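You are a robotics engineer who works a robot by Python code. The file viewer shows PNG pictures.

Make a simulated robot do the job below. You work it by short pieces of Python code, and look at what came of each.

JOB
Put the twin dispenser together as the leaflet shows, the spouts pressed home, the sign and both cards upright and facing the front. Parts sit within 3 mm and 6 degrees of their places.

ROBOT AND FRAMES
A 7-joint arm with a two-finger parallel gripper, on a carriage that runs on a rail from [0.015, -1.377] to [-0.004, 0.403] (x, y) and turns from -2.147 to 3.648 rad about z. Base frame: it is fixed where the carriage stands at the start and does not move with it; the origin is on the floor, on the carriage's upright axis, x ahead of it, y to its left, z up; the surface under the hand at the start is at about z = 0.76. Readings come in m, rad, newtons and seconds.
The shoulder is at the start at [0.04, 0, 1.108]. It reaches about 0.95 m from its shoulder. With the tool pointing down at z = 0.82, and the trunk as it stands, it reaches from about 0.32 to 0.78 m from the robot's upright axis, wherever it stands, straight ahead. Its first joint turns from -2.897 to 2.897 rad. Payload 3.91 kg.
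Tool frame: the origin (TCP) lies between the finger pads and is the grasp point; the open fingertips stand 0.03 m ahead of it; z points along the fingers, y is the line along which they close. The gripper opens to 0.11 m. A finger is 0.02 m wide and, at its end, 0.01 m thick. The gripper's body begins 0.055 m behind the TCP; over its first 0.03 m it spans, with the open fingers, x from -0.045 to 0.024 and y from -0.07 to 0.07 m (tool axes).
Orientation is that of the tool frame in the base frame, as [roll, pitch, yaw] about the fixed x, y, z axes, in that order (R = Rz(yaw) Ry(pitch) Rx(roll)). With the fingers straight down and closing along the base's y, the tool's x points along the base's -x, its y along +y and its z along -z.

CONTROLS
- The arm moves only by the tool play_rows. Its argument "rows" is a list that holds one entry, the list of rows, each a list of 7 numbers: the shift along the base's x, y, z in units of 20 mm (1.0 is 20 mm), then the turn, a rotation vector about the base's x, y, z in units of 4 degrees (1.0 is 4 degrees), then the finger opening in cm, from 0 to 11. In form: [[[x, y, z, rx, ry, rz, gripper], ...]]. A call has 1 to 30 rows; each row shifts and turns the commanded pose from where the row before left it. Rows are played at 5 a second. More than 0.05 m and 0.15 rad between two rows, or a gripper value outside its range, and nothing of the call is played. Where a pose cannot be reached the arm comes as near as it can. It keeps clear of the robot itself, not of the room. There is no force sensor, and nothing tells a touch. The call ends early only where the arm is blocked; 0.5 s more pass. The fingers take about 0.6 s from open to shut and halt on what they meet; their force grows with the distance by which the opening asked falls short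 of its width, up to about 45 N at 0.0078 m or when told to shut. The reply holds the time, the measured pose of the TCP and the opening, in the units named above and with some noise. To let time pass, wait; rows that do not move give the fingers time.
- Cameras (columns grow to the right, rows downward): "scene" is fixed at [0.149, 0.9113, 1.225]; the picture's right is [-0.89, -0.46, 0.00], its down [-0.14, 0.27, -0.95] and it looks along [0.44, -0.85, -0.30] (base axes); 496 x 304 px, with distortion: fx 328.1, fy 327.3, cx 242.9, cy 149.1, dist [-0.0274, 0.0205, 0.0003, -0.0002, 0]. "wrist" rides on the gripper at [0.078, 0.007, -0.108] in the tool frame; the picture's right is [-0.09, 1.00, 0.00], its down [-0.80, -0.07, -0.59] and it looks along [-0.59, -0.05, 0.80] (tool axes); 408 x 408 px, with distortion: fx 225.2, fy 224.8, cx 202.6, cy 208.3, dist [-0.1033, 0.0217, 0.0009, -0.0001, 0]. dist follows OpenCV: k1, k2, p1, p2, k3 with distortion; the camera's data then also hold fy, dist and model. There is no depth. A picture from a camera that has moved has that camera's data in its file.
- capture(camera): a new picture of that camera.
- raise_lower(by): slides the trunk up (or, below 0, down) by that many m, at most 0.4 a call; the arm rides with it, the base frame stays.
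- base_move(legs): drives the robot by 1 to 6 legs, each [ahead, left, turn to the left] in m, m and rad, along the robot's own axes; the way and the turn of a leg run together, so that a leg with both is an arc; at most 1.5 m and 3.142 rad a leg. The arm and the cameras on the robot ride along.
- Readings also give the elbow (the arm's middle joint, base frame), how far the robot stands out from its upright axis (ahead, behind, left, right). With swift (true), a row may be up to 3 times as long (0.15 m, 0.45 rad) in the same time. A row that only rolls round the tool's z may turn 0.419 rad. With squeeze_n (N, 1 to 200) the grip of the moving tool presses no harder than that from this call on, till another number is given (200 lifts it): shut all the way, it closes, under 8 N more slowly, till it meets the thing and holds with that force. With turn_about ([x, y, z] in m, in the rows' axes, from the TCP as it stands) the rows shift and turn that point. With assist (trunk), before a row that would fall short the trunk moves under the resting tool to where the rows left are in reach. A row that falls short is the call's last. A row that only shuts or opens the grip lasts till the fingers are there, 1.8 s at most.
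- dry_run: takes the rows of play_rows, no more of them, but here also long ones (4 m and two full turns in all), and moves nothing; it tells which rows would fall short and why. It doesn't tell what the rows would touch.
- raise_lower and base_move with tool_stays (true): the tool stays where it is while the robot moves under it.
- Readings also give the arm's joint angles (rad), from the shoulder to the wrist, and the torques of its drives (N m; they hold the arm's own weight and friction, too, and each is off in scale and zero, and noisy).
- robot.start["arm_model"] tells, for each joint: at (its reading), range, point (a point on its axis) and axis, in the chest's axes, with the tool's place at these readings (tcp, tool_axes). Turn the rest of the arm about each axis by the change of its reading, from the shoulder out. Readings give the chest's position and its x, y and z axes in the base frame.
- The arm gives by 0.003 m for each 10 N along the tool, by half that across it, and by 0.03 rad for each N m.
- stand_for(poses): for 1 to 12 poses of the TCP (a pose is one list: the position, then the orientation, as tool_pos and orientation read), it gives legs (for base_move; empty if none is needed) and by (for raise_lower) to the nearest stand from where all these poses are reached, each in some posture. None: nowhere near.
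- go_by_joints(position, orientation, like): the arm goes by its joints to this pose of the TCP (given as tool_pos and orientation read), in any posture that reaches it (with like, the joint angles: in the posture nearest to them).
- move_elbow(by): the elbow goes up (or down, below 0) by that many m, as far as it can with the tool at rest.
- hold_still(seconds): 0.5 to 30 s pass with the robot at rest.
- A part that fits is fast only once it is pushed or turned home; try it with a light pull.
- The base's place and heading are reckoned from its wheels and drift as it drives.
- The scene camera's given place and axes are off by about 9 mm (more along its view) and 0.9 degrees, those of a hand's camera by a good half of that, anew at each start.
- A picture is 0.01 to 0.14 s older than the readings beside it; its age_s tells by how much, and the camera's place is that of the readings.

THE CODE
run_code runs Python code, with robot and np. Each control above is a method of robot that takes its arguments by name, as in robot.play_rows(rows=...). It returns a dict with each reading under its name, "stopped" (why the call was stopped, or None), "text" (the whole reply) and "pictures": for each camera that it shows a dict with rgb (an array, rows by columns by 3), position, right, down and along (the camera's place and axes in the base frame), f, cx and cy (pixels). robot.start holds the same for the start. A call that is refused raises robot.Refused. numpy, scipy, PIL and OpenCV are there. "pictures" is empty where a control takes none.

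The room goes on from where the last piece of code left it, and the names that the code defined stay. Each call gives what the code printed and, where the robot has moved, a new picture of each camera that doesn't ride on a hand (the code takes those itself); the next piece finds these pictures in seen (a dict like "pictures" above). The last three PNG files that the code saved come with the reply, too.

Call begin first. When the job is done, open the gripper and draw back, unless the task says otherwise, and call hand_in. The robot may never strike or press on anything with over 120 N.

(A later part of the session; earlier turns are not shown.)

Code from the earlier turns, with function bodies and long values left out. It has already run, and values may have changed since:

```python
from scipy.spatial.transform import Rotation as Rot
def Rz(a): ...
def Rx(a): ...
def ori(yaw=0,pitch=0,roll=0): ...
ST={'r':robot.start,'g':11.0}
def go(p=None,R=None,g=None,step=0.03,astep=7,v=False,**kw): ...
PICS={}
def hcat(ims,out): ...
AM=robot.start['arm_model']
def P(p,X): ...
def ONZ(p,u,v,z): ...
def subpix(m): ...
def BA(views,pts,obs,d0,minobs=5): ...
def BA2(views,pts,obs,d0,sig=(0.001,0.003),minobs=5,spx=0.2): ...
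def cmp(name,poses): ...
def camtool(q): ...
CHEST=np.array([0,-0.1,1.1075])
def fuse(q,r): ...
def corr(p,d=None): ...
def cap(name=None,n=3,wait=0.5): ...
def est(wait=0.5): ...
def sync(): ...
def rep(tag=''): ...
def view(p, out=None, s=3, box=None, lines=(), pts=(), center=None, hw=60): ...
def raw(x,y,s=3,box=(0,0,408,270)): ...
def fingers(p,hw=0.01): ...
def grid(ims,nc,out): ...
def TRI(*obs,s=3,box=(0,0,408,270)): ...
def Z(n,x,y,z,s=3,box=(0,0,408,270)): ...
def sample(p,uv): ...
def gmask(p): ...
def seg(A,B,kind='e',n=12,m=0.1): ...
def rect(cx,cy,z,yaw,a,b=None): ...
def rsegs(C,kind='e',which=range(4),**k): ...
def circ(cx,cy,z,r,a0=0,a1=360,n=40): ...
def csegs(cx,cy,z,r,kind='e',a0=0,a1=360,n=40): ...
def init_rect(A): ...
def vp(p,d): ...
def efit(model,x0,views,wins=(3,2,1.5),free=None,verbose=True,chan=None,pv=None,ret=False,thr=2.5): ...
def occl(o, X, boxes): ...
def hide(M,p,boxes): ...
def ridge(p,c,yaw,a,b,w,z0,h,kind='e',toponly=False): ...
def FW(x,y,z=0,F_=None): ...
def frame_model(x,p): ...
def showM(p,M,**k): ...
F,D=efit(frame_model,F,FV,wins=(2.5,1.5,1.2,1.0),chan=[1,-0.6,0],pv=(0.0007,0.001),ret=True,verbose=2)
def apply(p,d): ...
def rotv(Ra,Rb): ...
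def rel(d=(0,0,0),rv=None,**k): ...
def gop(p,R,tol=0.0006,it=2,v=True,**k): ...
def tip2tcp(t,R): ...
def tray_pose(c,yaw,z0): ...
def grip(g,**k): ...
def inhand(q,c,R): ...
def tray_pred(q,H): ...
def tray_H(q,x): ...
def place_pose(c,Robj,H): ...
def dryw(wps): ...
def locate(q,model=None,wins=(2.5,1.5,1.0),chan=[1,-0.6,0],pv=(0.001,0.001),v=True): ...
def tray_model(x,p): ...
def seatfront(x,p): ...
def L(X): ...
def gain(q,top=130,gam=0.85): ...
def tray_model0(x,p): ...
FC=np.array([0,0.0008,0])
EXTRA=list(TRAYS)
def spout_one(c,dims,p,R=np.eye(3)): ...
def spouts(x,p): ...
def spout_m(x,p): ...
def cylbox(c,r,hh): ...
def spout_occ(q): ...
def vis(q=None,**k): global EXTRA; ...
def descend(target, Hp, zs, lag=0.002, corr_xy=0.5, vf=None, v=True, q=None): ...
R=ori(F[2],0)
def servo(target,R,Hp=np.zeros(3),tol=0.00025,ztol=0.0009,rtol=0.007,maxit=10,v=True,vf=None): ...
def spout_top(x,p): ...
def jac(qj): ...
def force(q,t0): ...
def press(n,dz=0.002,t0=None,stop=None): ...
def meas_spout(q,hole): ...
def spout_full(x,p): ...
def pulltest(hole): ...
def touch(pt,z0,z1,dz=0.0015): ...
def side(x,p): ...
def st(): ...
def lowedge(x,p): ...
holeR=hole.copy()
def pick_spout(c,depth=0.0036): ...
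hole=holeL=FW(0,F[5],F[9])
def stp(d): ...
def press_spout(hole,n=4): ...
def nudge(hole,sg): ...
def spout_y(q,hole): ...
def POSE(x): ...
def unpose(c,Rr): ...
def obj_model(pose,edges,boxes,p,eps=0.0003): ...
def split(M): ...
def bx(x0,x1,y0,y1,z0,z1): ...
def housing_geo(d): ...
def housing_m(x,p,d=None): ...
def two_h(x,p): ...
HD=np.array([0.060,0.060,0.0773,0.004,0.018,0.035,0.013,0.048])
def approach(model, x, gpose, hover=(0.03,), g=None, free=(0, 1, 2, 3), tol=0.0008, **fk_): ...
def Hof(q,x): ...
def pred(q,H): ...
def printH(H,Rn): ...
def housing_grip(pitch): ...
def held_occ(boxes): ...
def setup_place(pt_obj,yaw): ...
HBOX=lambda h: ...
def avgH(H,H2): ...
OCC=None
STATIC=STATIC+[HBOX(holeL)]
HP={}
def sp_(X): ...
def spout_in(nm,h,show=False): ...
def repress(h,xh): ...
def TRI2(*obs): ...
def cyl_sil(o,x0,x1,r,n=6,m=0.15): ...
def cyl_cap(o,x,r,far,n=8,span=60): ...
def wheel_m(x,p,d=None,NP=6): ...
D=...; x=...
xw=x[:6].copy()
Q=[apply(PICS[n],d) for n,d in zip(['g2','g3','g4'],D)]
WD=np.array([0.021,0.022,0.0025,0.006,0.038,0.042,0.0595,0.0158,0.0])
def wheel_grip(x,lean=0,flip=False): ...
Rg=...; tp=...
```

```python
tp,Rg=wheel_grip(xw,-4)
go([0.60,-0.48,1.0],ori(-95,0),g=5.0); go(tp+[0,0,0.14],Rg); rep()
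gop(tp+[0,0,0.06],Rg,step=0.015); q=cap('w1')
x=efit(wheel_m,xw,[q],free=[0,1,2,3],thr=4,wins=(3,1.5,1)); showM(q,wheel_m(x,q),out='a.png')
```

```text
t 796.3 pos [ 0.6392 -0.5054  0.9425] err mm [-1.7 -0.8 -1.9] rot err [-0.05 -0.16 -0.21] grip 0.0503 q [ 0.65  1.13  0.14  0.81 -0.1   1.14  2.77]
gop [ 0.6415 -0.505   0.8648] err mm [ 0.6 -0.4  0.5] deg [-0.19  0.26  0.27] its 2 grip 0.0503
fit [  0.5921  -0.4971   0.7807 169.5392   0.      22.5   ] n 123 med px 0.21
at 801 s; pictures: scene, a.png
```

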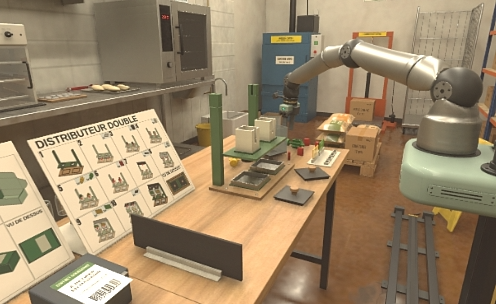

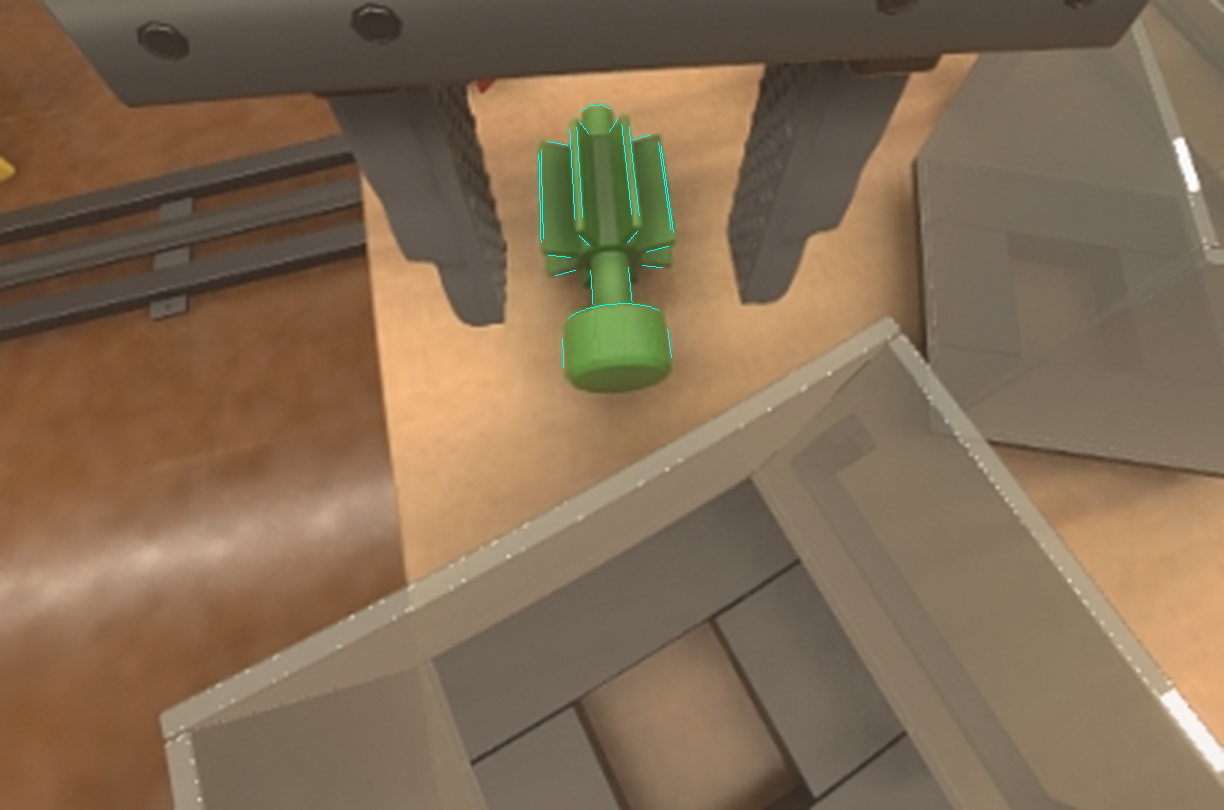

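```python
tp,Rg=wheel_grip(x,-4)
for a,b in((890,318),(163,716),(600,478)):
    X=Z('w1',a,b,0.889); print('hopper rim in tool frame at grip',np.round(Rg.T@(X-tp),4))
xw=x.copy()
rel(tp+[0,0,0.03]-q['tp'],step=0.01); q=cap(); x=efit(wheel_m,xw,[q],free=[0,1,2,3],thr=4,wins=(2,1.5,1))
rel(wheel_grip(x,-4)[0]-q['tp'],step=0.008); q=cap('w2'); print(q['tp']-wheel_grip(x,-4)[0]); xw=x.copy()
showM(q,wheel_m(x,q),out='a.png')
```

```text
hopper rim in tool frame at grip [ 0.0435 -0.0334 -0.0826]
hopper rim in tool frame at grip [ 0.0824  0.0558 -0.0799]
hopper rim in tool frame at grip [ 0.0603  0.0073 -0.0814]
fit [  0.5923  -0.4967   0.7813 169.6531   0.      22.5   ] n 100 med px 0.18 
[-0.0006 -0.0007  0.0005]
at 804 s; pictures: scene, a.png
```

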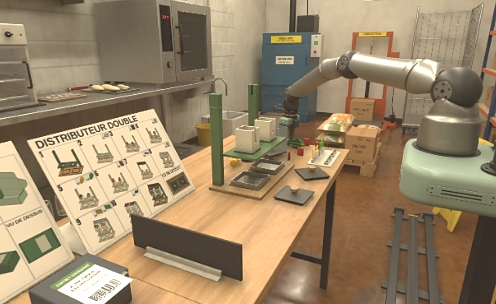

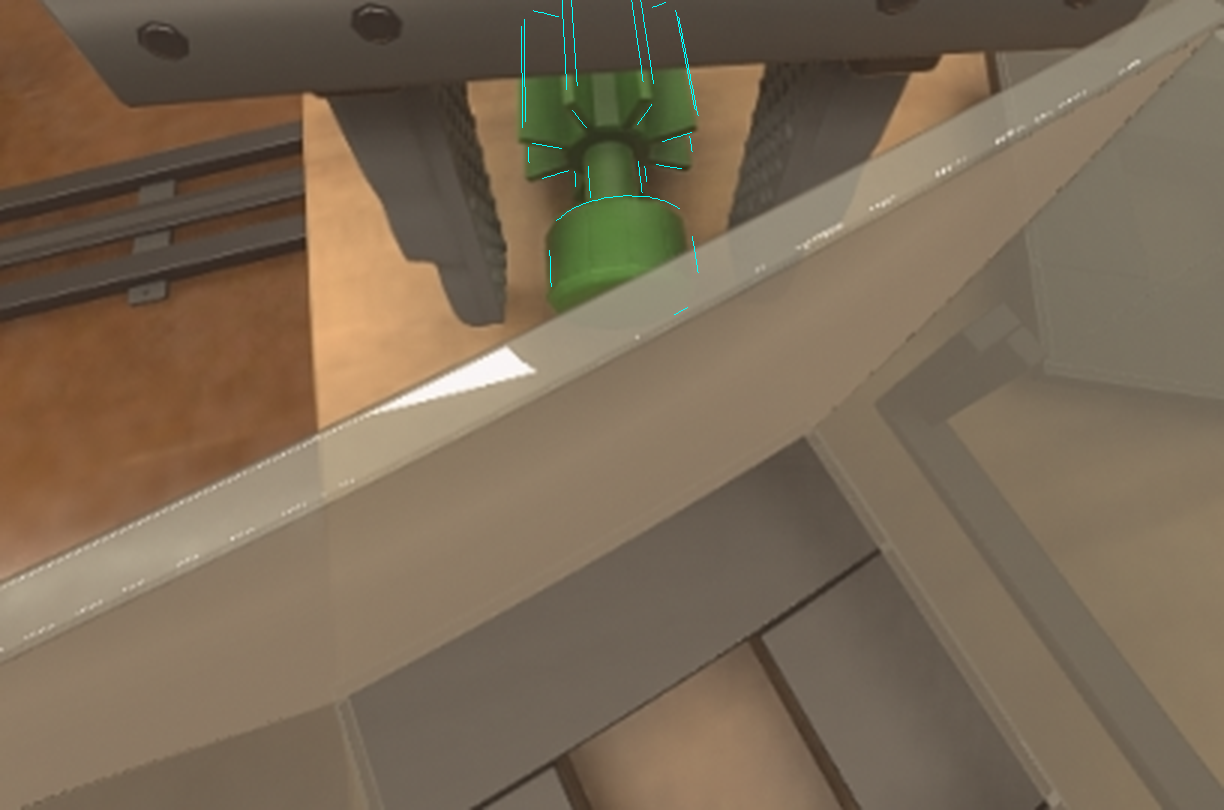

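```python
H=Hof(q,xw); Rn=(Rx(-22.5)@ori(0,-4)).T; printH(H,Rn)
print(grip(2.0,squeeze_n=45)); rel([-0.004,0,0.05],step=0.01); rel([-0.005,0,0.12],step=0.02); q=cap()
x=efit(wheel_m,pred(q,H),[q],thr=3,wins=(3,1.5,1),verbose=2); printH(Hof(q,x),Rn)
showM(gain(q,180),wheel_m(x,q),s=10,center=x[:3]+[0.04,0,0],hw=(55,55),out='a.png')
```

```text
H [-49.91  -0.19  20.16] rot [0.26 0.2  0.14]
0.0305
fit [  0.5833  -0.4956   0.9523 170.1011  -0.8283  22.3473] n 41 med px 0.07 sd*1e3 [  0.44   0.19   0.67 332.88 376.66 261.34]
H [-49.67   0.84  19.35] rot [ 0.43 -0.67 -0.34]
at 809 s; pictures: scene, a.png
```

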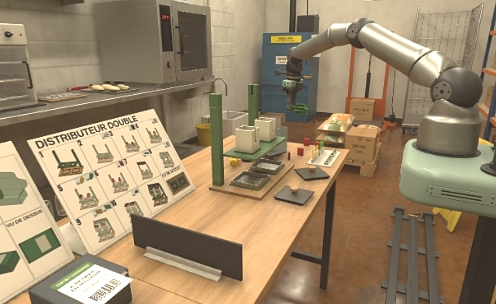

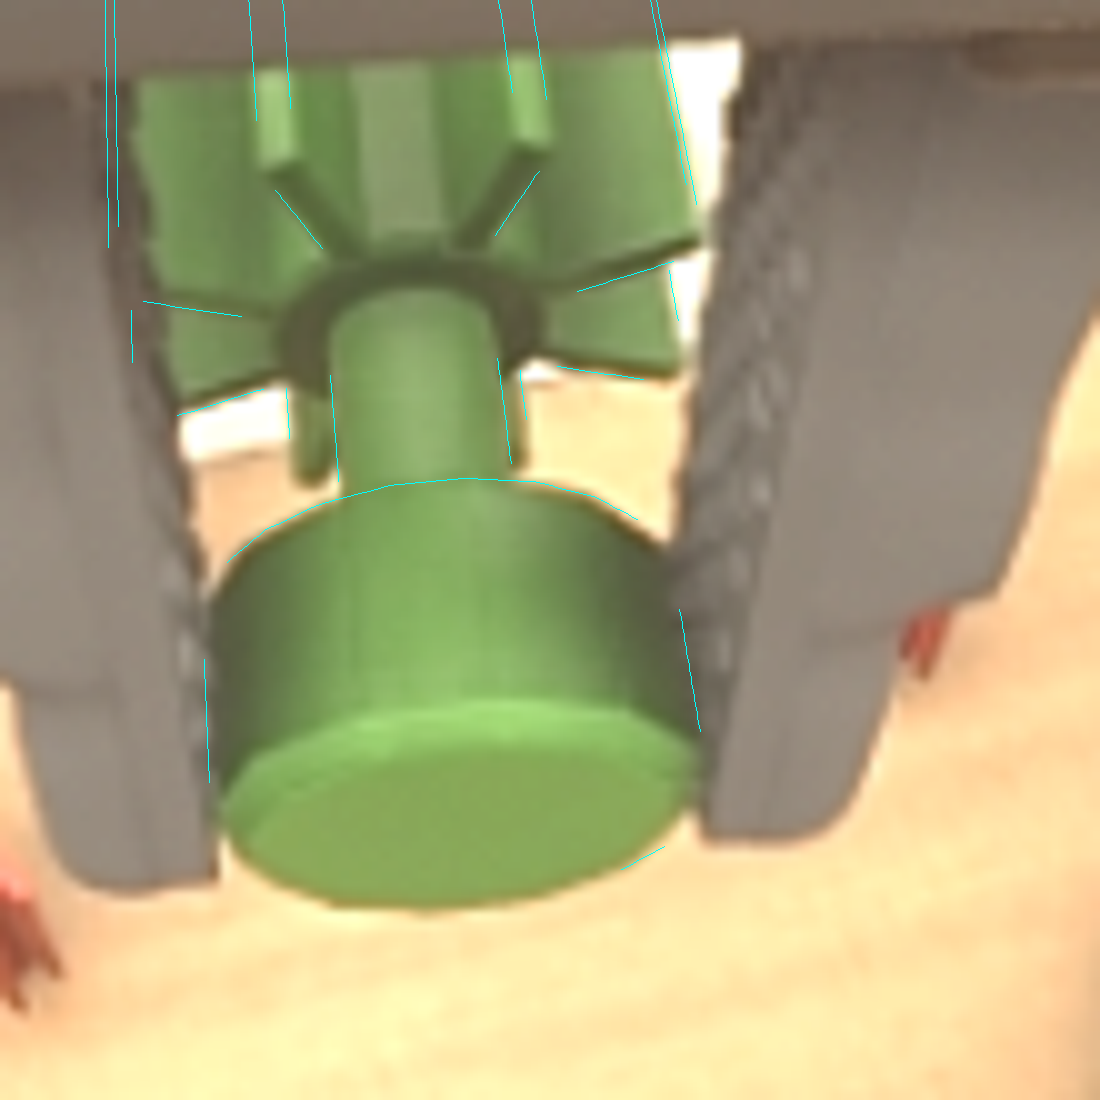

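```python
H=(np.array([-0.0498,0.0006,0.0199]),Rot.from_rotvec(np.radians([0.2,-0.2,-0.1])).as_matrix()@Rn)
for k in HP: HP[k][2]=F[9]+0.0777
LAND=['L','R']
def land_model(x,p):
    M=frame_model(x,p); 
    for k in LAND:
        other=[b for b in EXTRA if not(len(b[2])==3 and b[2][0]==0.031 and np.linalg.norm(np.array(b[0])[:2]-HP[k][:2])<0.01)]
        if '_hm' not in p: p['_hm']={}
        if k not in p['_hm']: p['_hm'][k]=housing_m(HP[k],p)
        M+=hide(p['_hm'][k],p,other)
    return M
def vis(q=None,**k):
    global EXTRA
    q=q or cap(); EXTRA=STATIC+(OCC(q) if OCC else []); q.pop('_hm',None)
    M=land_model(F,q); r=locate(q,model=lambda x,p:M,v=False,**k); r['raw']=q; r['M']=M; return r
WB=[bx(-0.022,0.022,-0.022,0.022,-0.022,0.022),bx(-0.06,-0.041,-0.016,0.016,-0.016,0.016),bx(-0.042,0.038,-0.006,0.006,-0.006,0.006)]
def wheel_occ(q):
    c=q['tp']+q['tR']@H[0]; Rr=q['tR']@H[1]; yaw=np.degrees(np.arctan2(Rr[1,0],Rr[0,0]))
    return [(c+Rz(yaw)@bc,yaw,np.array(h)+0.0005) for bc,h in WB]
OCC=wheel_occ
def wheel_target(k): return HP[k][:3]+[0,0,-HD[7]+WD[3]]
tgt=wheel_target('L'); Rg=Rz(HP['L'][3])@Rx(22.5)@H[1].T; Hb=H[0]
go([0.58,-0.46,1.04],ori(-95,0)); go([0.55,-0.40,1.04],Rg); go(tgt+[-0.01,0,0.10]-Rg@Hb,Rg)
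go(tgt+[0,0,0.075]-Rg@Hb,Rg,step=0.01)
q=servo(tgt+[0,0,0.070],Rg,Hb,tol=0.0005)
showM(q,q['M']+wheel_m(pred(q,H),q),s=4,out='a.png')
```

```text
servo 0 [ 3.    0.81 -3.13] [-0.1   0.02  0.19]
  servo 3 [0.26 0.13 0.2 ] [-0.09  0.02  0.1 ]
at 823 s; pictures: scene, a.png
```

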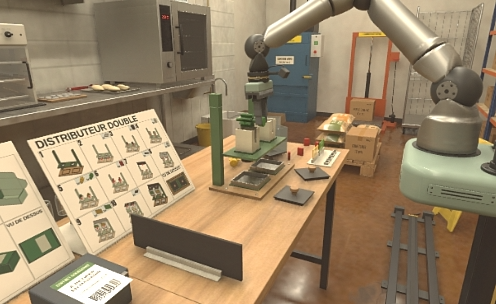

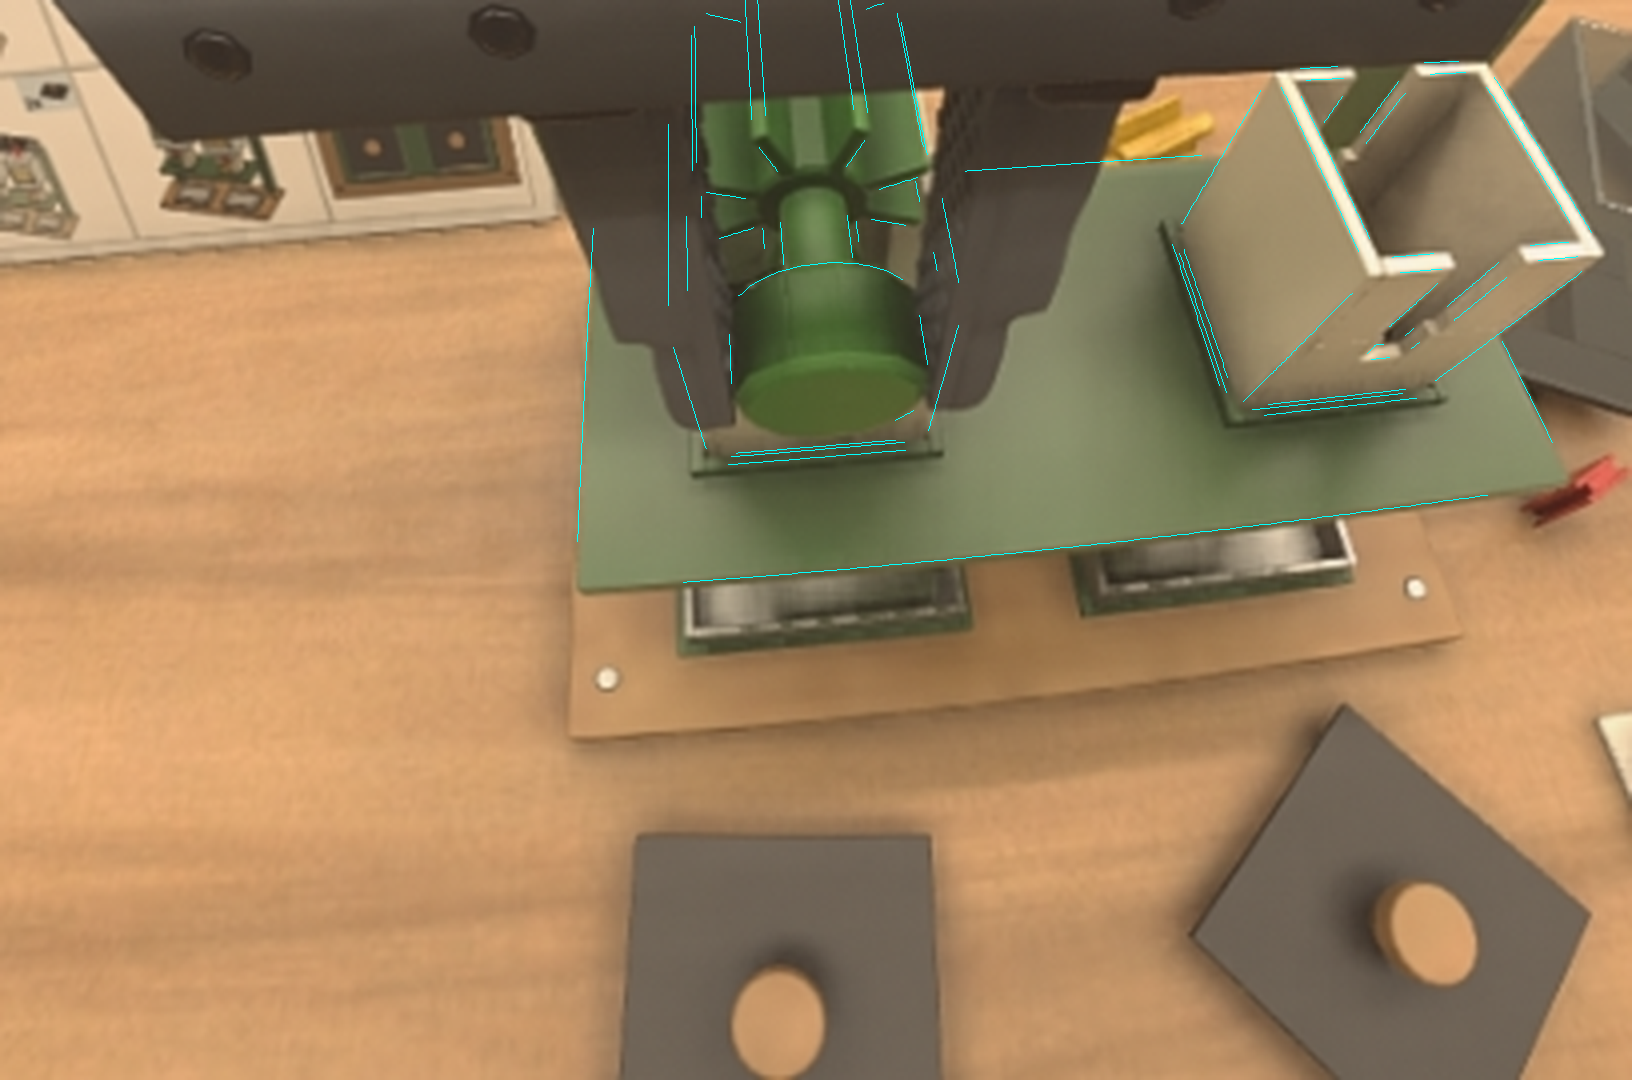

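```python
ok,q=descend(tgt,Hb,tgt[2]+np.array([0.062,0.054,0.047,0.04,0.03,0.02,0.015]),q=q,lag=0.0025); print(ok)
if ok:
    q=servo(tgt+[0,0,0.0135],Rg,Hb,tol=0.0003)
    ok,q=descend(tgt,Hb,tgt[2]+np.array([0.011,0.009,0.007,0.005,0.003,0.0015,0.0003]),q=q,lag=0.002); print(ok)
view(q,'a.png',s=8,center=tgt+[-0.04,0,0],hw=(80,60))
```

```text
down to 0.9826 at [-0.19 -0.61 61.39] lag -0.6 rot [ 0.08 -0.01 -0.07] tq [  1.47 -19.9   -7.6 ]
  down to 0.9746 at [-0.56 -0.11 53.39] lag -0.6 rot [ 0.08 -0.04 -0.12] tq [  1.66 -20.25  -7.55]
  down to 0.9676 at [-0.17  0.85 46.37] lag -0.6 rot [ 0.11 -0.04 -0.15] tq [  1.44 -20.62  -7.15]
  down to 0.9606 at [-0.44  0.82 39.57] lag -0.4 rot [ 0.05 -0.01 -0.1 ] tq [  1.58 -20.43  -7.52]
  down to 0.9506 at [ 0.31 -0.13 29.67] lag -0.3 rot [ 0.07 -0.05 -0.11] tq [  1.32 -20.72  -7.18]
  down to 0.9406 at [ 0.15 -0.34 19.6 ] lag -0.4 rot [ 0.05 -0.05 -0.08] tq [  1.77 -21.05  -7.37]
  down to 0.9356 at [-0.71 -0.94 15.09] lag 0.1 rot [ 0.08 -0.01 -0.06] tq [  1.52 -20.76  -7.38]
True
  servo 0 [ 0.6   0.99 -1.57] [-0.08  0.01  0.09]
  servo 10 [0.01 0.28 0.06] [-0.08  0.03  0.12]
  down to 0.9316 at [-0.36  0.49 11.66] lag 0.7 rot [ 0.07 -0.07 -0.11] tq [  1.21 -20.78  -6.94]
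  down to 0.9296 at [-0.42  0.52  9.88] lag 0.9 rot [ 0.1   0.01 -0.1 ] tq [  1.29 -21.1   -7.18]
  down to 0.9276 at [-0.29  0.08  8.05] lag 1.1 rot [ 0.05  0.   -0.12] tq [  1.55 -21.06  -7.02]
  down to 0.9256 at [0.7  0.53 6.82] lag 1.8 rot [ 0.05 -0.05 -0.12] tq [  1.6  -21.26  -6.88]
  down to 0.9236 at [0.84 0.47 4.  ] lag 1.0 rot [ 0.11 -0.   -0.17] tq [  1.45 -21.21  -7.1 ]
  down to 0.9221 at [-0.14 -0.01  2.27] lag 0.8 rot [ 0.01  0.01 -0.19] tq [  1.56 -21.06  -7.21]
  down to 0.9209 at [-0.03  0.02  1.56] lag 1.3 rot [ 0.07 -0.15 -0.13] tq [  1.59 -20.35  -6.36]
True
at 849 s; pictures: scene, a.png
```

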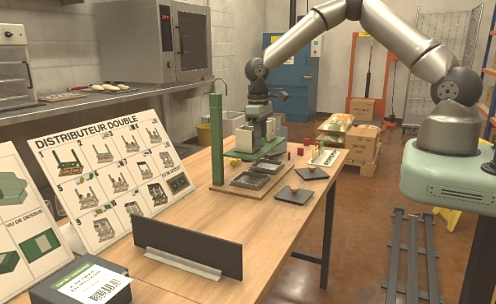

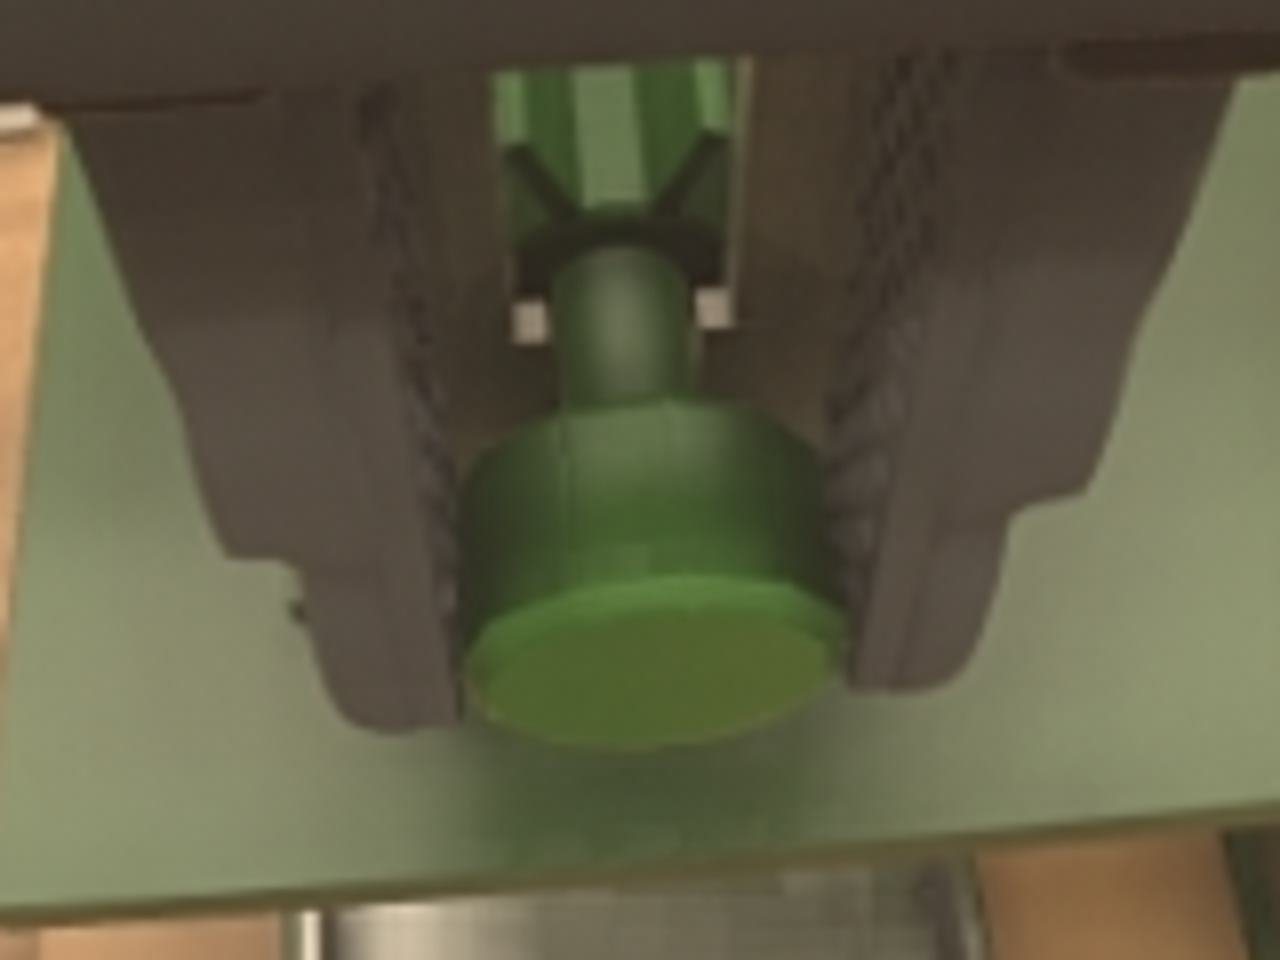

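```python
rel([0,0,-0.0004]); grip(4.6); rel([-0.003,0,0.06],step=0.012); OCC=None; grip(11)
def wheel_check(k,show='a.png'):
    tgt=wheel_target(k); STATIC.extend([(tgt+Rz(F[2])@bc,F[2],np.array(h)+0.0005) for bc,h in WB[:2]])
    go(HP[k][:3]+[0.005,0,0.055],R); q=vis(cap(n=5))
    c,Rr=POSE(HP[k]); hb=[(c+Rr@bc,HP[k][3],np.array(hh)+0.0005) for bc,hh in housing_geo(HD)[1]]
    m=lambda x,p:hide(wheel_m(x,p),p,hb)
    x=efit(m,[*tgt,F[2],0,22.5],[q],thr=3,wins=(2.5,1.5,1),verbose=2); print('wheel rel mm',np.round((x[:3]-tgt)*1000,2))
    showM(q,m(x,q),s=8,center=tgt+[-0.01,0,0.01],hw=(60,65),out=show); return x
WL=wheel_check('L')
go([0.60,-0.09,1.12],R); go([0.73,-0.10,1.12],ori(0,-10)); q=cap('y1'); view(q,'b.png'); print(ST['r']['elbow'],ST['r']['joint angles'])
```

```text
fit [ 0.6113 -0.0171  0.9202  0.8773 -0.035  23.541 ] n 85 med px 0.23 sd*1e3 [  0.29   0.11   0.68 144.64 559.3  443.54]
wheel rel mm [ 0.65 -0.66 -0.33]
[0.4032, -0.1027, 1.2253] [0.084, 1.19, 0.738, 0.257, -0.67, 1.925, 0.093]
at 858 s; pictures: scene, a.png, b.png
```

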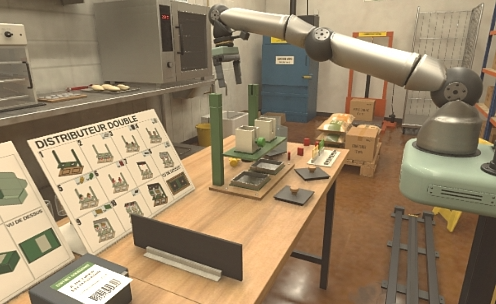

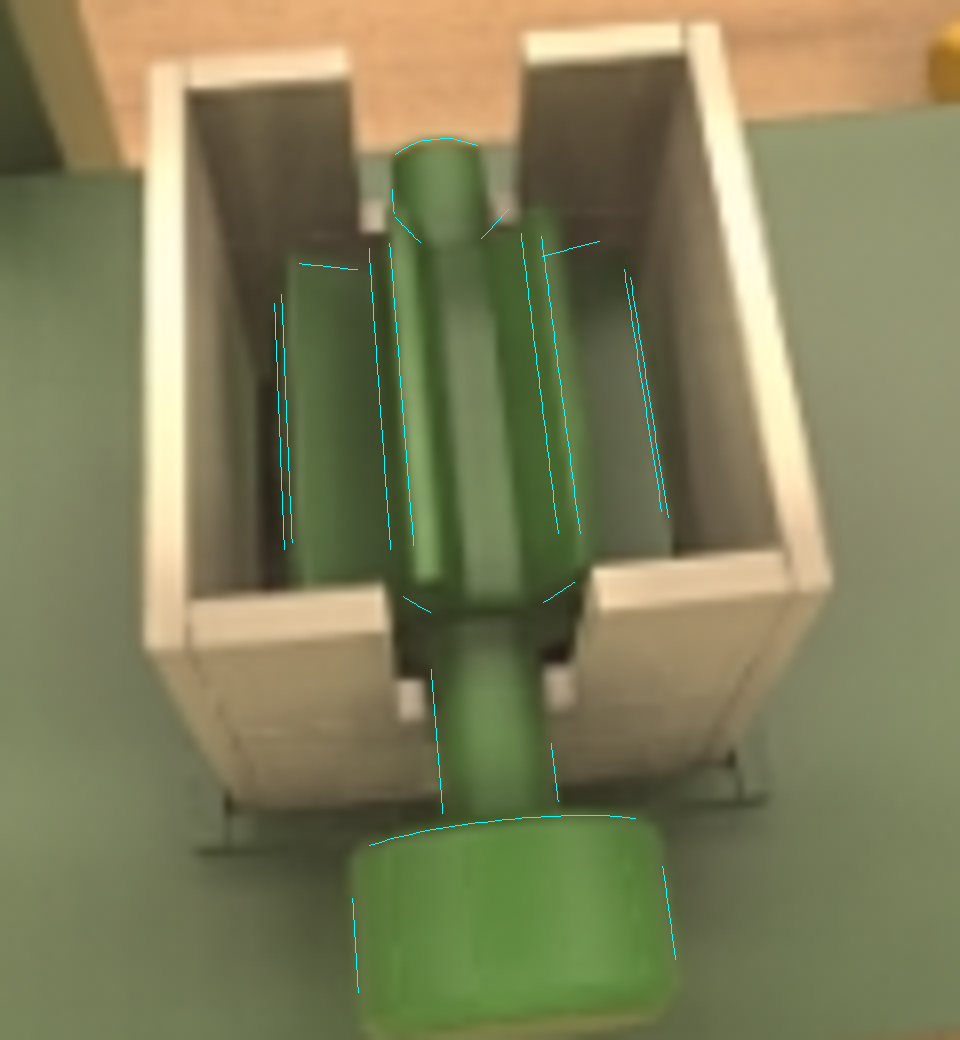

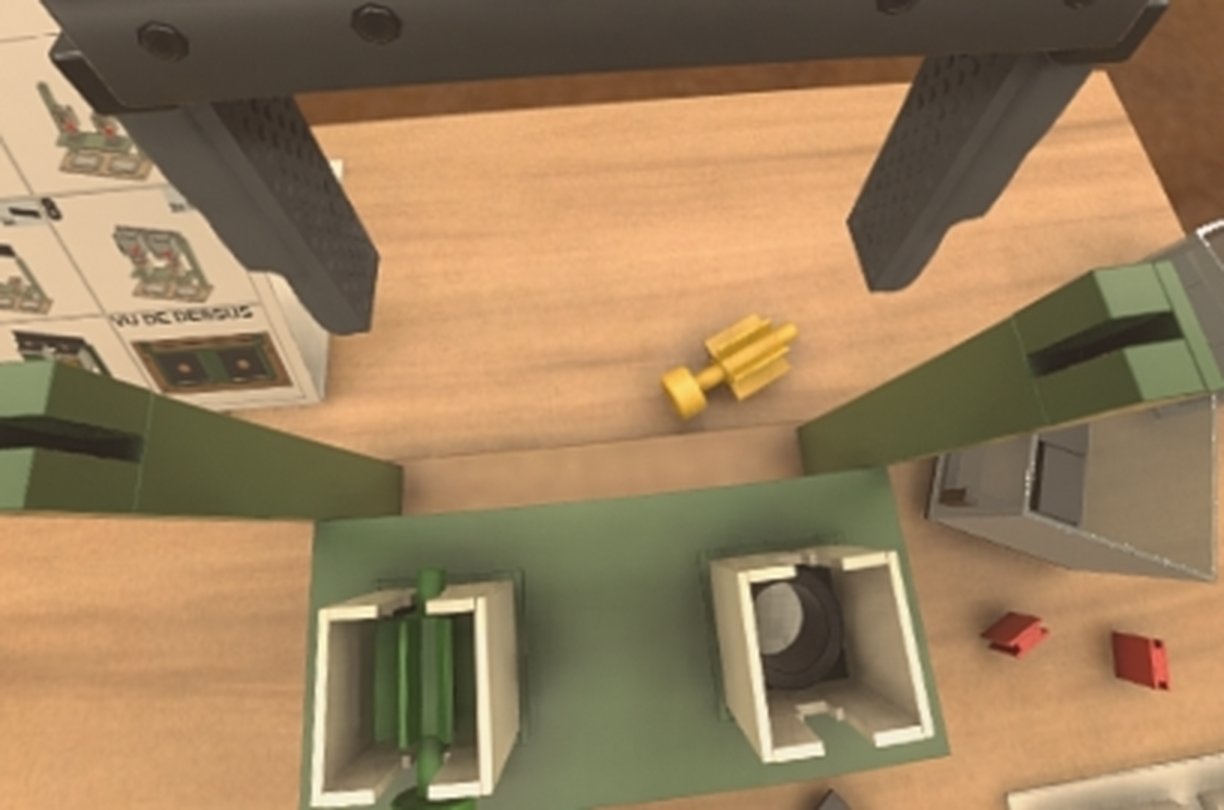

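```python
a=Z('y1',683,391,0.781); b=Z('y1',795,329,0.781); d=(b-a)/np.linalg.norm(b-a); print(a,b,np.linalg.norm(b-a))
xy=np.array([*(a+d*0.051),np.degrees(np.arctan2(d[1],d[0])),0,22.5])
go([0.74,-0.13,1.12],ori(0,0)); cap('y2'); go([0.66,-0.05,1.16],ori(0,5)); cap('y3'); go([0.66,-0.17,1.16],ori(0,5)); cap('y4')
xy=efit(wheel_m,xy,['y1','y2'],free=[0,1,3],thr=4,wins=(3,1.5,1))
view('y2','a.png'); view('y3','b.png'); view('y4','c.png')
```

```text
[ 0.7371 -0.1467  0.781 ] [ 0.7717 -0.2286  0.781 ] 0.08895981385506224
fit [  0.757   -0.1922   0.781  -65.7039   0.      22.5   ] n 182 med px 0.3
at 863 s; pictures: scene, a.png, b.png, c.png
```

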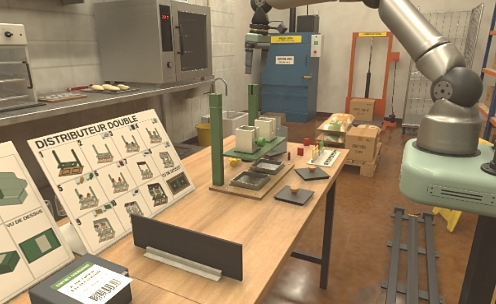

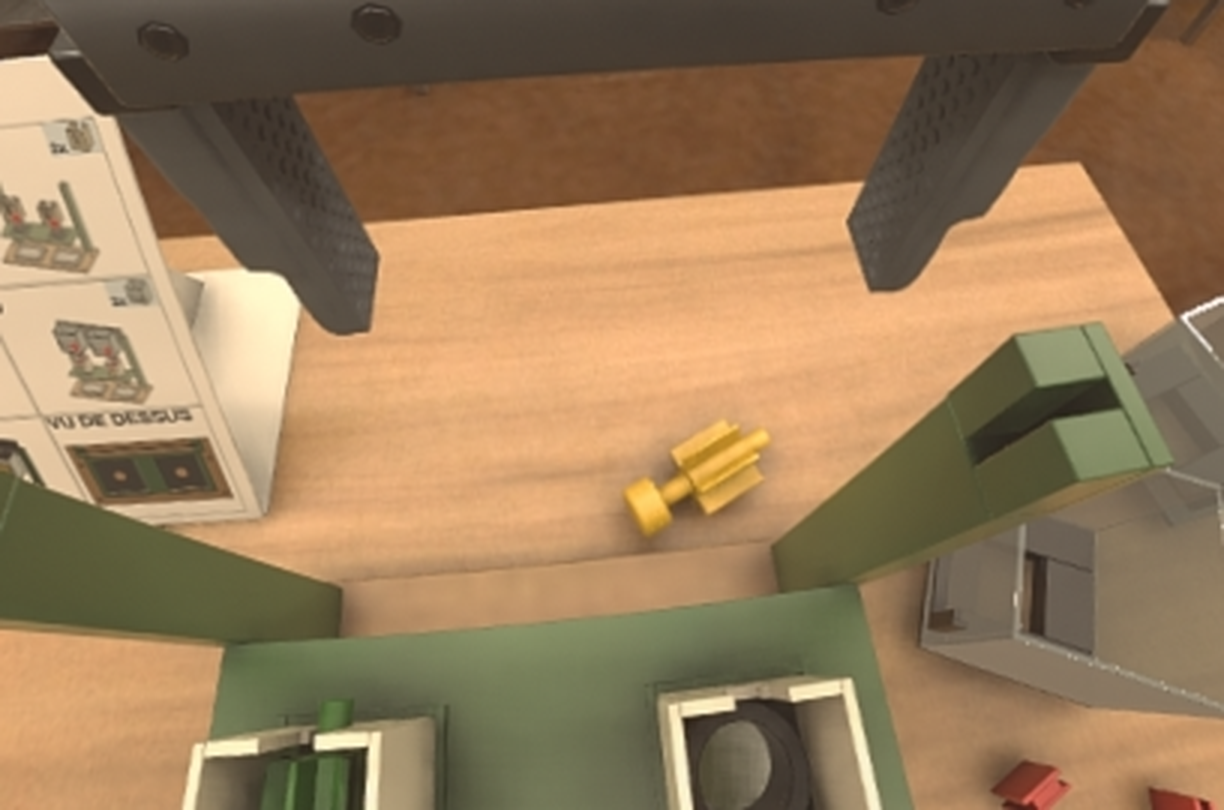

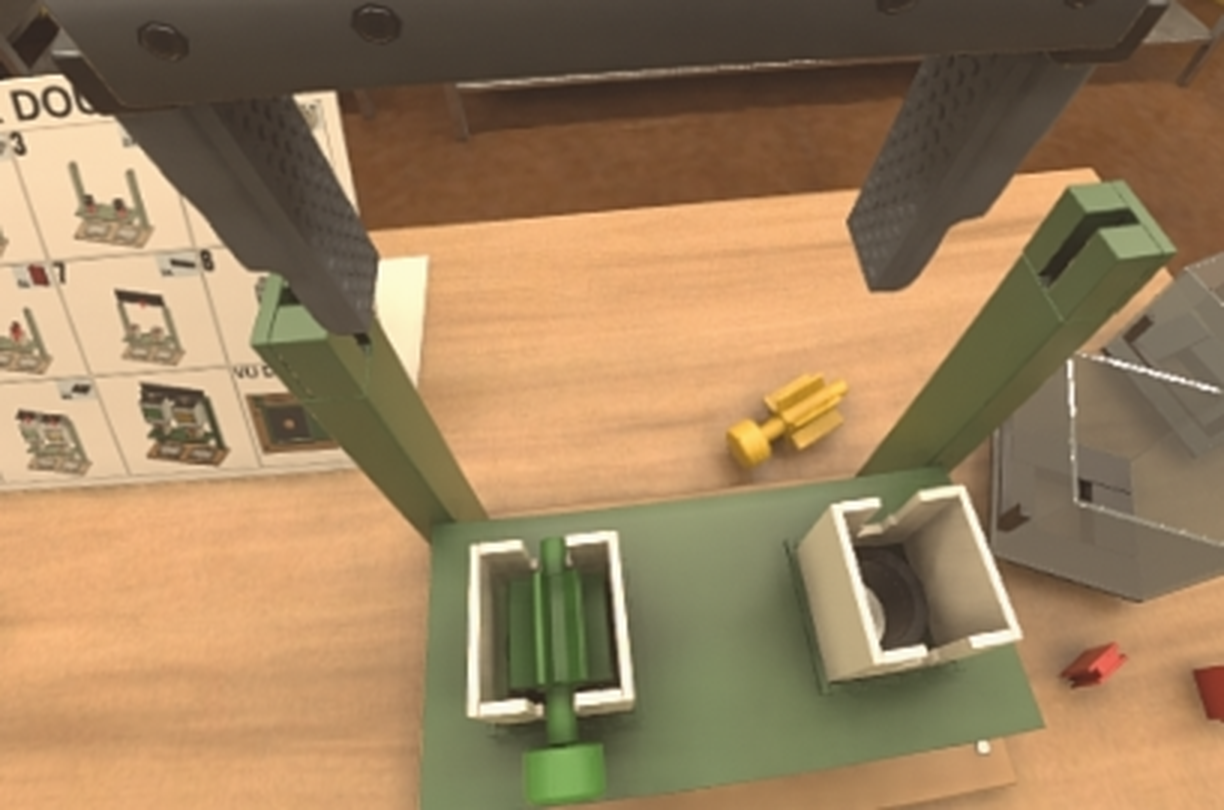

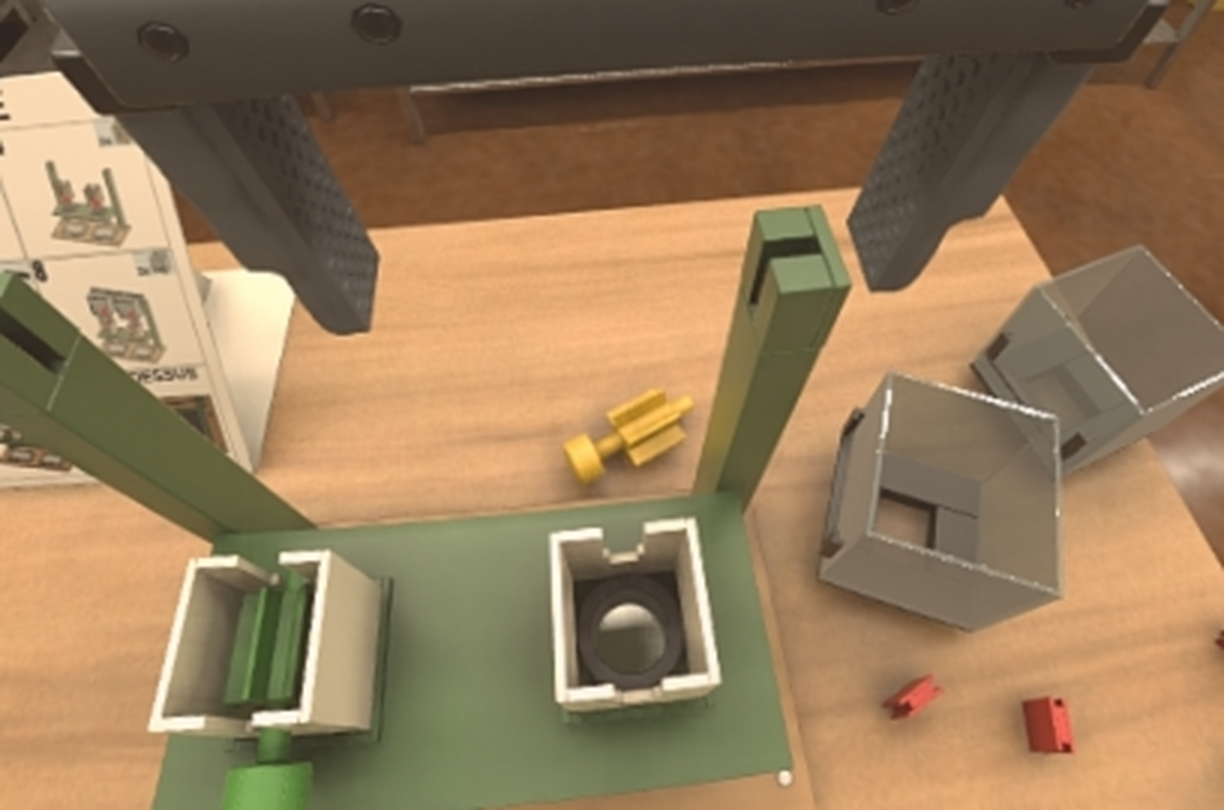

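```python
PR=[TRI(('y2',*a),('y4',*b),('y3',*c)) for a,b,c in(((1015,336),(756,211),(1073,187)),((1101,322),(821,205),(1122,180)),((1172,462),(849,287),(1175,254)),((1079,484),(780,294),(1122,260)))]
for X,e in PR: print(X,np.round(L(X)*1000,1),e)
ZT=np.mean([X[2] for X,e in PR])
OBST={'shelf':(FW(-0.0005,0,F[9]-0.004),F[2],[0.0625,0.14,0.004]),'base':(FW(0.008,0,0.766),F[2],[0.10,0.17,0.006]),'table':([0.65,0,0.74],0,[0.30,0.59,0.02]),
 'postR':(FW(0.077,-0.128,(ZT+0.77)/2),F[2],[0.016,0.014,(ZT-0.77)/2]),'postL':(FW(0.077,0.128,(ZT+0.77)/2),F[2],[0.016,0.014,(ZT-0.77)/2]),
 'hL':HBOX(holeL),'hR':HBOX(holeR),'knobL':(wheel_target('L')+[-0.045,0,0],F[2],[0.016,0.016,0.016]),
 'hop1':([0.664,-0.360,0.825],-25,[0.05,0.05,0.065]),'hop2':([0.743,-0.514,0.825],13.3,[0.05,0.05,0.065]),'leaflet':([0.83,0.32,0.9],0,[0.085,0.23,0.14])}
def boxpts(x0,x1,y0,y1,z0,z1,s=0.005):
    a=[np.linspace(u,v,int(abs(v-u)/s)+2) for u,v in((x0,x1),(y0,y1),(z0,z1))]; G=np.stack(np.meshgrid(*a,indexing='ij'),-1); m=np.ones(G.shape[:3],bool); m[1:-1,1:-1,1:-1]=0; return G[m]
def hand_pts(g):
    out={'body':boxpts(-0.025,0.025,-0.058,0.058,-0.105,-0.054),'box':boxpts(-0.046,-0.024,-0.018,0.018,-0.10,-0.056),'cam':np.vstack([boxpts(0.063,0.097,-0.008,0.024,-0.14,-0.102),boxpts(0.03,0.07,-0.005,0.02,-0.145,-0.115)]),
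     'neck':np.vstack([circ(0,0,z,0.038) for z in np.arange(-0.19,-0.10,0.01)])}
    out['tips']=np.vstack([boxpts(-0.01,0.01,s*g/2,s*(g/2+0.010),0,0.031) for s in(1,-1)]); out['fing']=np.vstack([boxpts(-0.0105,0.0105,s*g/2,s*(g/2+0.018),-0.043,0) for s in(1,-1)]+[boxpts(-0.014,0.014,s*g/2,s*(g/2+0.018),-0.055,-0.043) for s in(1,-1)])
    return out
def sdist(X,b):
    c,yaw,h=b; d=abs((X-np.array(c))@Rz(yaw))-np.array(h); return (np.linalg.norm(np.maximum(d,0),axis=1)+np.minimum(d.max(1),0)).min()
def clear(tp,Rg,g,lim=0.025,skip=()):
    out=[]
    for n,X in hand_pts(g).items():
        X=X@Rg.T+tp
        for k,b in OBST.items():
            if k in skip: continue
            d=sdist(X,b)
            if d<lim: out.append((round(float(d)*1000),n,k))
    return sorted(out)
def arm_pts(qj):
    pts=[];Q=np.eye(3);t=np.zeros(3)
    for i in range(7):
        c=np.array(AM['point'][i]); pts.append(Q@c+t+CHEST); a=np.array(AM['axis'][i]); Ri=Rot.from_rotvec(a/np.linalg.norm(a)*(qj[i]-AM['at'][i])).as_matrix(); t=t+Q@(c-Ri@c); Q=Q@Ri
    return pts
def arm_clear(lim=0.06):
    pts=arm_pts(ST['r']['joint angles']); X=np.vstack([np.linspace(pts[i],pts[i+1],15) for i in(2,3,4,5)]); return sorted((round(float(sdist(X,b)-0.05)*1000),k) for k,b in OBST.items() if sdist(X,b)-0.05<lim)
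def wheel_grip2(x,roll):
    c,Rr=POSE(x); Rg=ori(x[3],0,roll); return c+Rr@[-0.051,0,0]-Rg@(np.array([0,0,0.023])+FC),Rg
for roll in(0,-10,-14,10):
    tp,Rg=wheel_grip2(xy,roll); print(roll,tp,Rg[:,2],clear(tp,Rg,0.046))
```

```text
[ 0.7074 -0.2187  1.0805] [  93.9 -129.  1080.5] [1.  0.5 1. ]
[ 0.7092 -0.2421  1.0791] [  95.3 -152.5 1079.1] [0.2 0.3 0.3]
[ 0.6757 -0.2419  1.0787] [  61.9 -151.8 1078.7] [1.  0.5 0.7]
[ 0.6744 -0.2187  1.0803] [  60.8 -128.5 1080.3] [0.6 0.4 0.6]
0 [ 0.7353 -0.1461  0.804 ] [ 0.  0. -1.] [(-2, 'body', 'shelf'), (1, 'tips', 'base'), (11, 'body', 'postR'), (13, 'tips', 'table')]
-10 [ 0.739  -0.1444  0.8038] [-0.1583 -0.0714 -0.9848] [(5, 'tips', 'base'), (8, 'tips', 'table'), (12, 'body', 'shelf'), (17, 'body', 'postR')]
-14 [ 0.7404 -0.1438  0.8035] [-0.2205 -0.0995 -0.9703] [(5, 'tips', 'table'), (7, 'tips', 'base'), (17, 'body', 'shelf'), (20, 'body', 'postR')]
10 [ 0.7317 -0.1477  0.8035] [ 0.1583  0.0714 -0.9848] [(-5, 'tips', 'base'), (-4, 'body', 'shelf'), (3, 'body', 'postR'), (5, 'neck', 'postR'), (7, 'tips', 'table'), (9, 'body', 'hR'), (11, 'box', 'postR'), (18, 'cam', 'shelf'), (21, 'neck', 'shelf'), (23, 'fing', 'postR'), (24, 'fing', 'base'), (24, 'neck', 'hR')]
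at 863 s; pictures: none, as the robot has not moved
```

```python
OBST['postR']=(FW(0.078,-0.140,(ZT+0.77)/2),F[2],[0.017,0.012,(ZT-0.77)/2]); OBST['postL']=(FW(0.078,0.140,(ZT+0.77)/2),F[2],[0.017,0.012,(ZT-0.77)/2])
print(L(Z('y2',340,584,0.772)),L(Z('y2',772,542,0.772)))
ROLL=-11; tp,Rg=wheel_grip2(xy,ROLL)
W=[([0.70,-0.11,1.13],ori(-30,0,-3)),([0.735,-0.125,1.05],ori(xy[3],0,-5)),(tp+[0.004,0.006,0.15],Rg),(tp+[0.003,0,0.09],Rg),(tp+[0.002,0,0.05],Rg)]
t=dryw(W+[(tp,Rg)]); print(t)
if t.startswith('every'):
    for p_,R_ in W:
        c=min([clear(ST['p']+(np.array(p_)-ST['p'])*s,Rot.from_rotvec(rotv(R_,ST['R'])*s).as_matrix()@ST['R'],0.046,0.05) or [(99,)] for s in(0.25,0.5,0.75,1)])
        print('hand',c[:2]); assert c[0][0]>8
        go(p_,R_,g=4.6,step=0.02); a=arm_clear(); print('arm',a,ST['r']['elbow']); assert not a or a[0][0]>15
    q=cap('w1'); x=efit(wheel_m,xy,[q],free=[0,1,2,3],thr=4,wins=(3,1.5,1)); showM(q,wheel_m(x,q),out='a.png')
```

```text
[0.097  0.1306 0.772 ] [ 0.0964 -0.1309  0.772 ]
every row is in reach
hand [(99,)]
arm [] [0.3408, -0.1671, 1.3341]
hand [(99,)]
arm [] [0.3791, -0.16, 1.2735]
hand [(38, 'body', 'postR')]
arm [(54, 'postR')] [0.4116, -0.145, 1.1988]
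hand [(29, 'tips', 'shelf'), (33, 'body', 'postR')]
arm [(41, 'postR')] [0.4138, -0.1521, 1.1697]
hand [(26, 'fing', 'shelf'), (31, 'body', 'postR')]
arm [(31, 'postR')] [0.4178, -0.1515, 1.148]
fit [  0.7578  -0.1937   0.779  -66.2899   0.      22.5   ] n 74 med px 0.18
at 871 s; pictures: scene, a.png
```

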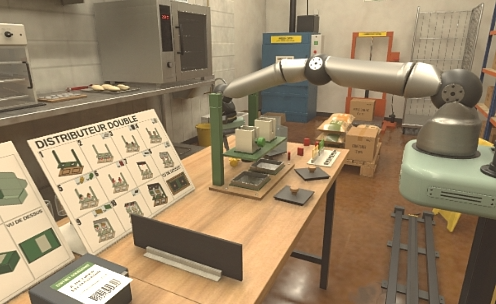

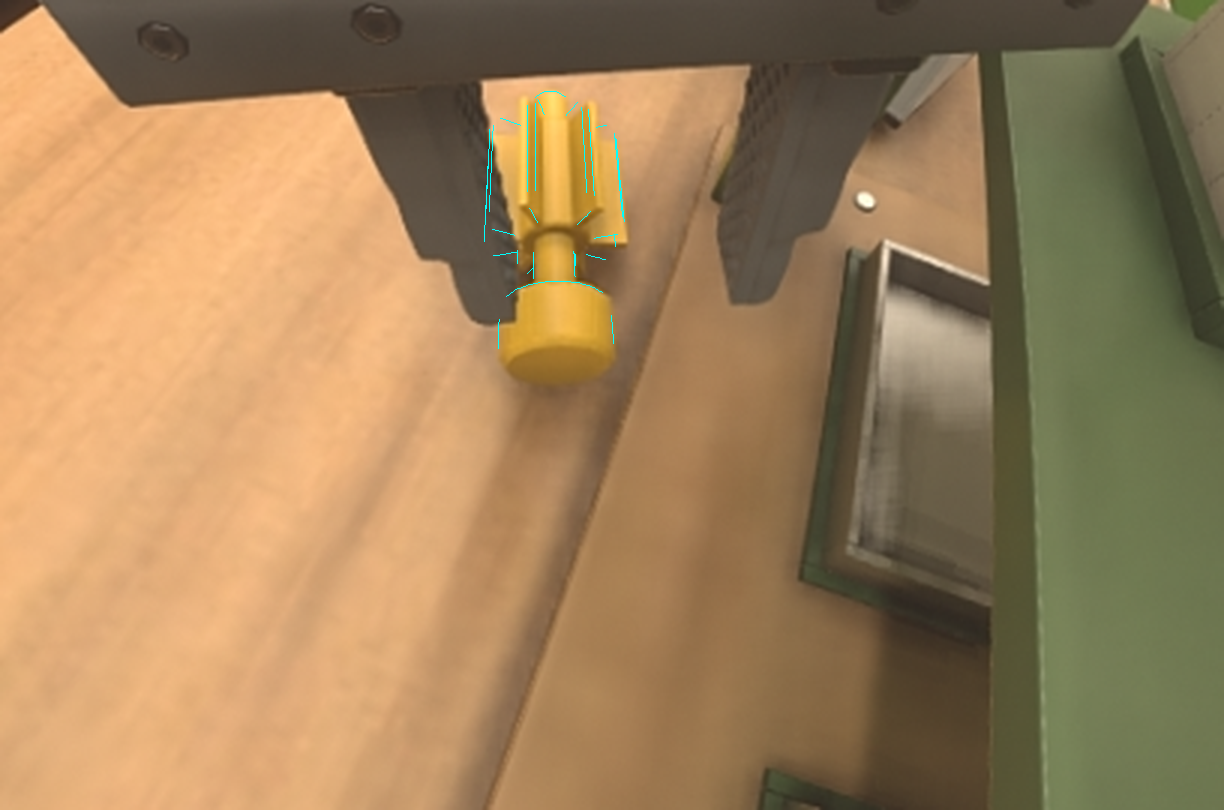

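```python
wheel6=lambda x,p:wheel_m(x,p,None,6)
x=efit(wheel6,[*x[:4],0,0],[q],free=[0,1,2,3],thr=4,wins=(3,1.5,1)); xy=x.copy()
showM(q,wheel6(x,q),s=9,center=x[:3]+[0,0.02,0],hw=(50,55),out='a.png')
```

```text
fit [  0.7579  -0.1945   0.778  -66.3676   0.       0.    ] n 82 med px 0.15
at 871 s; pictures: a.png
```

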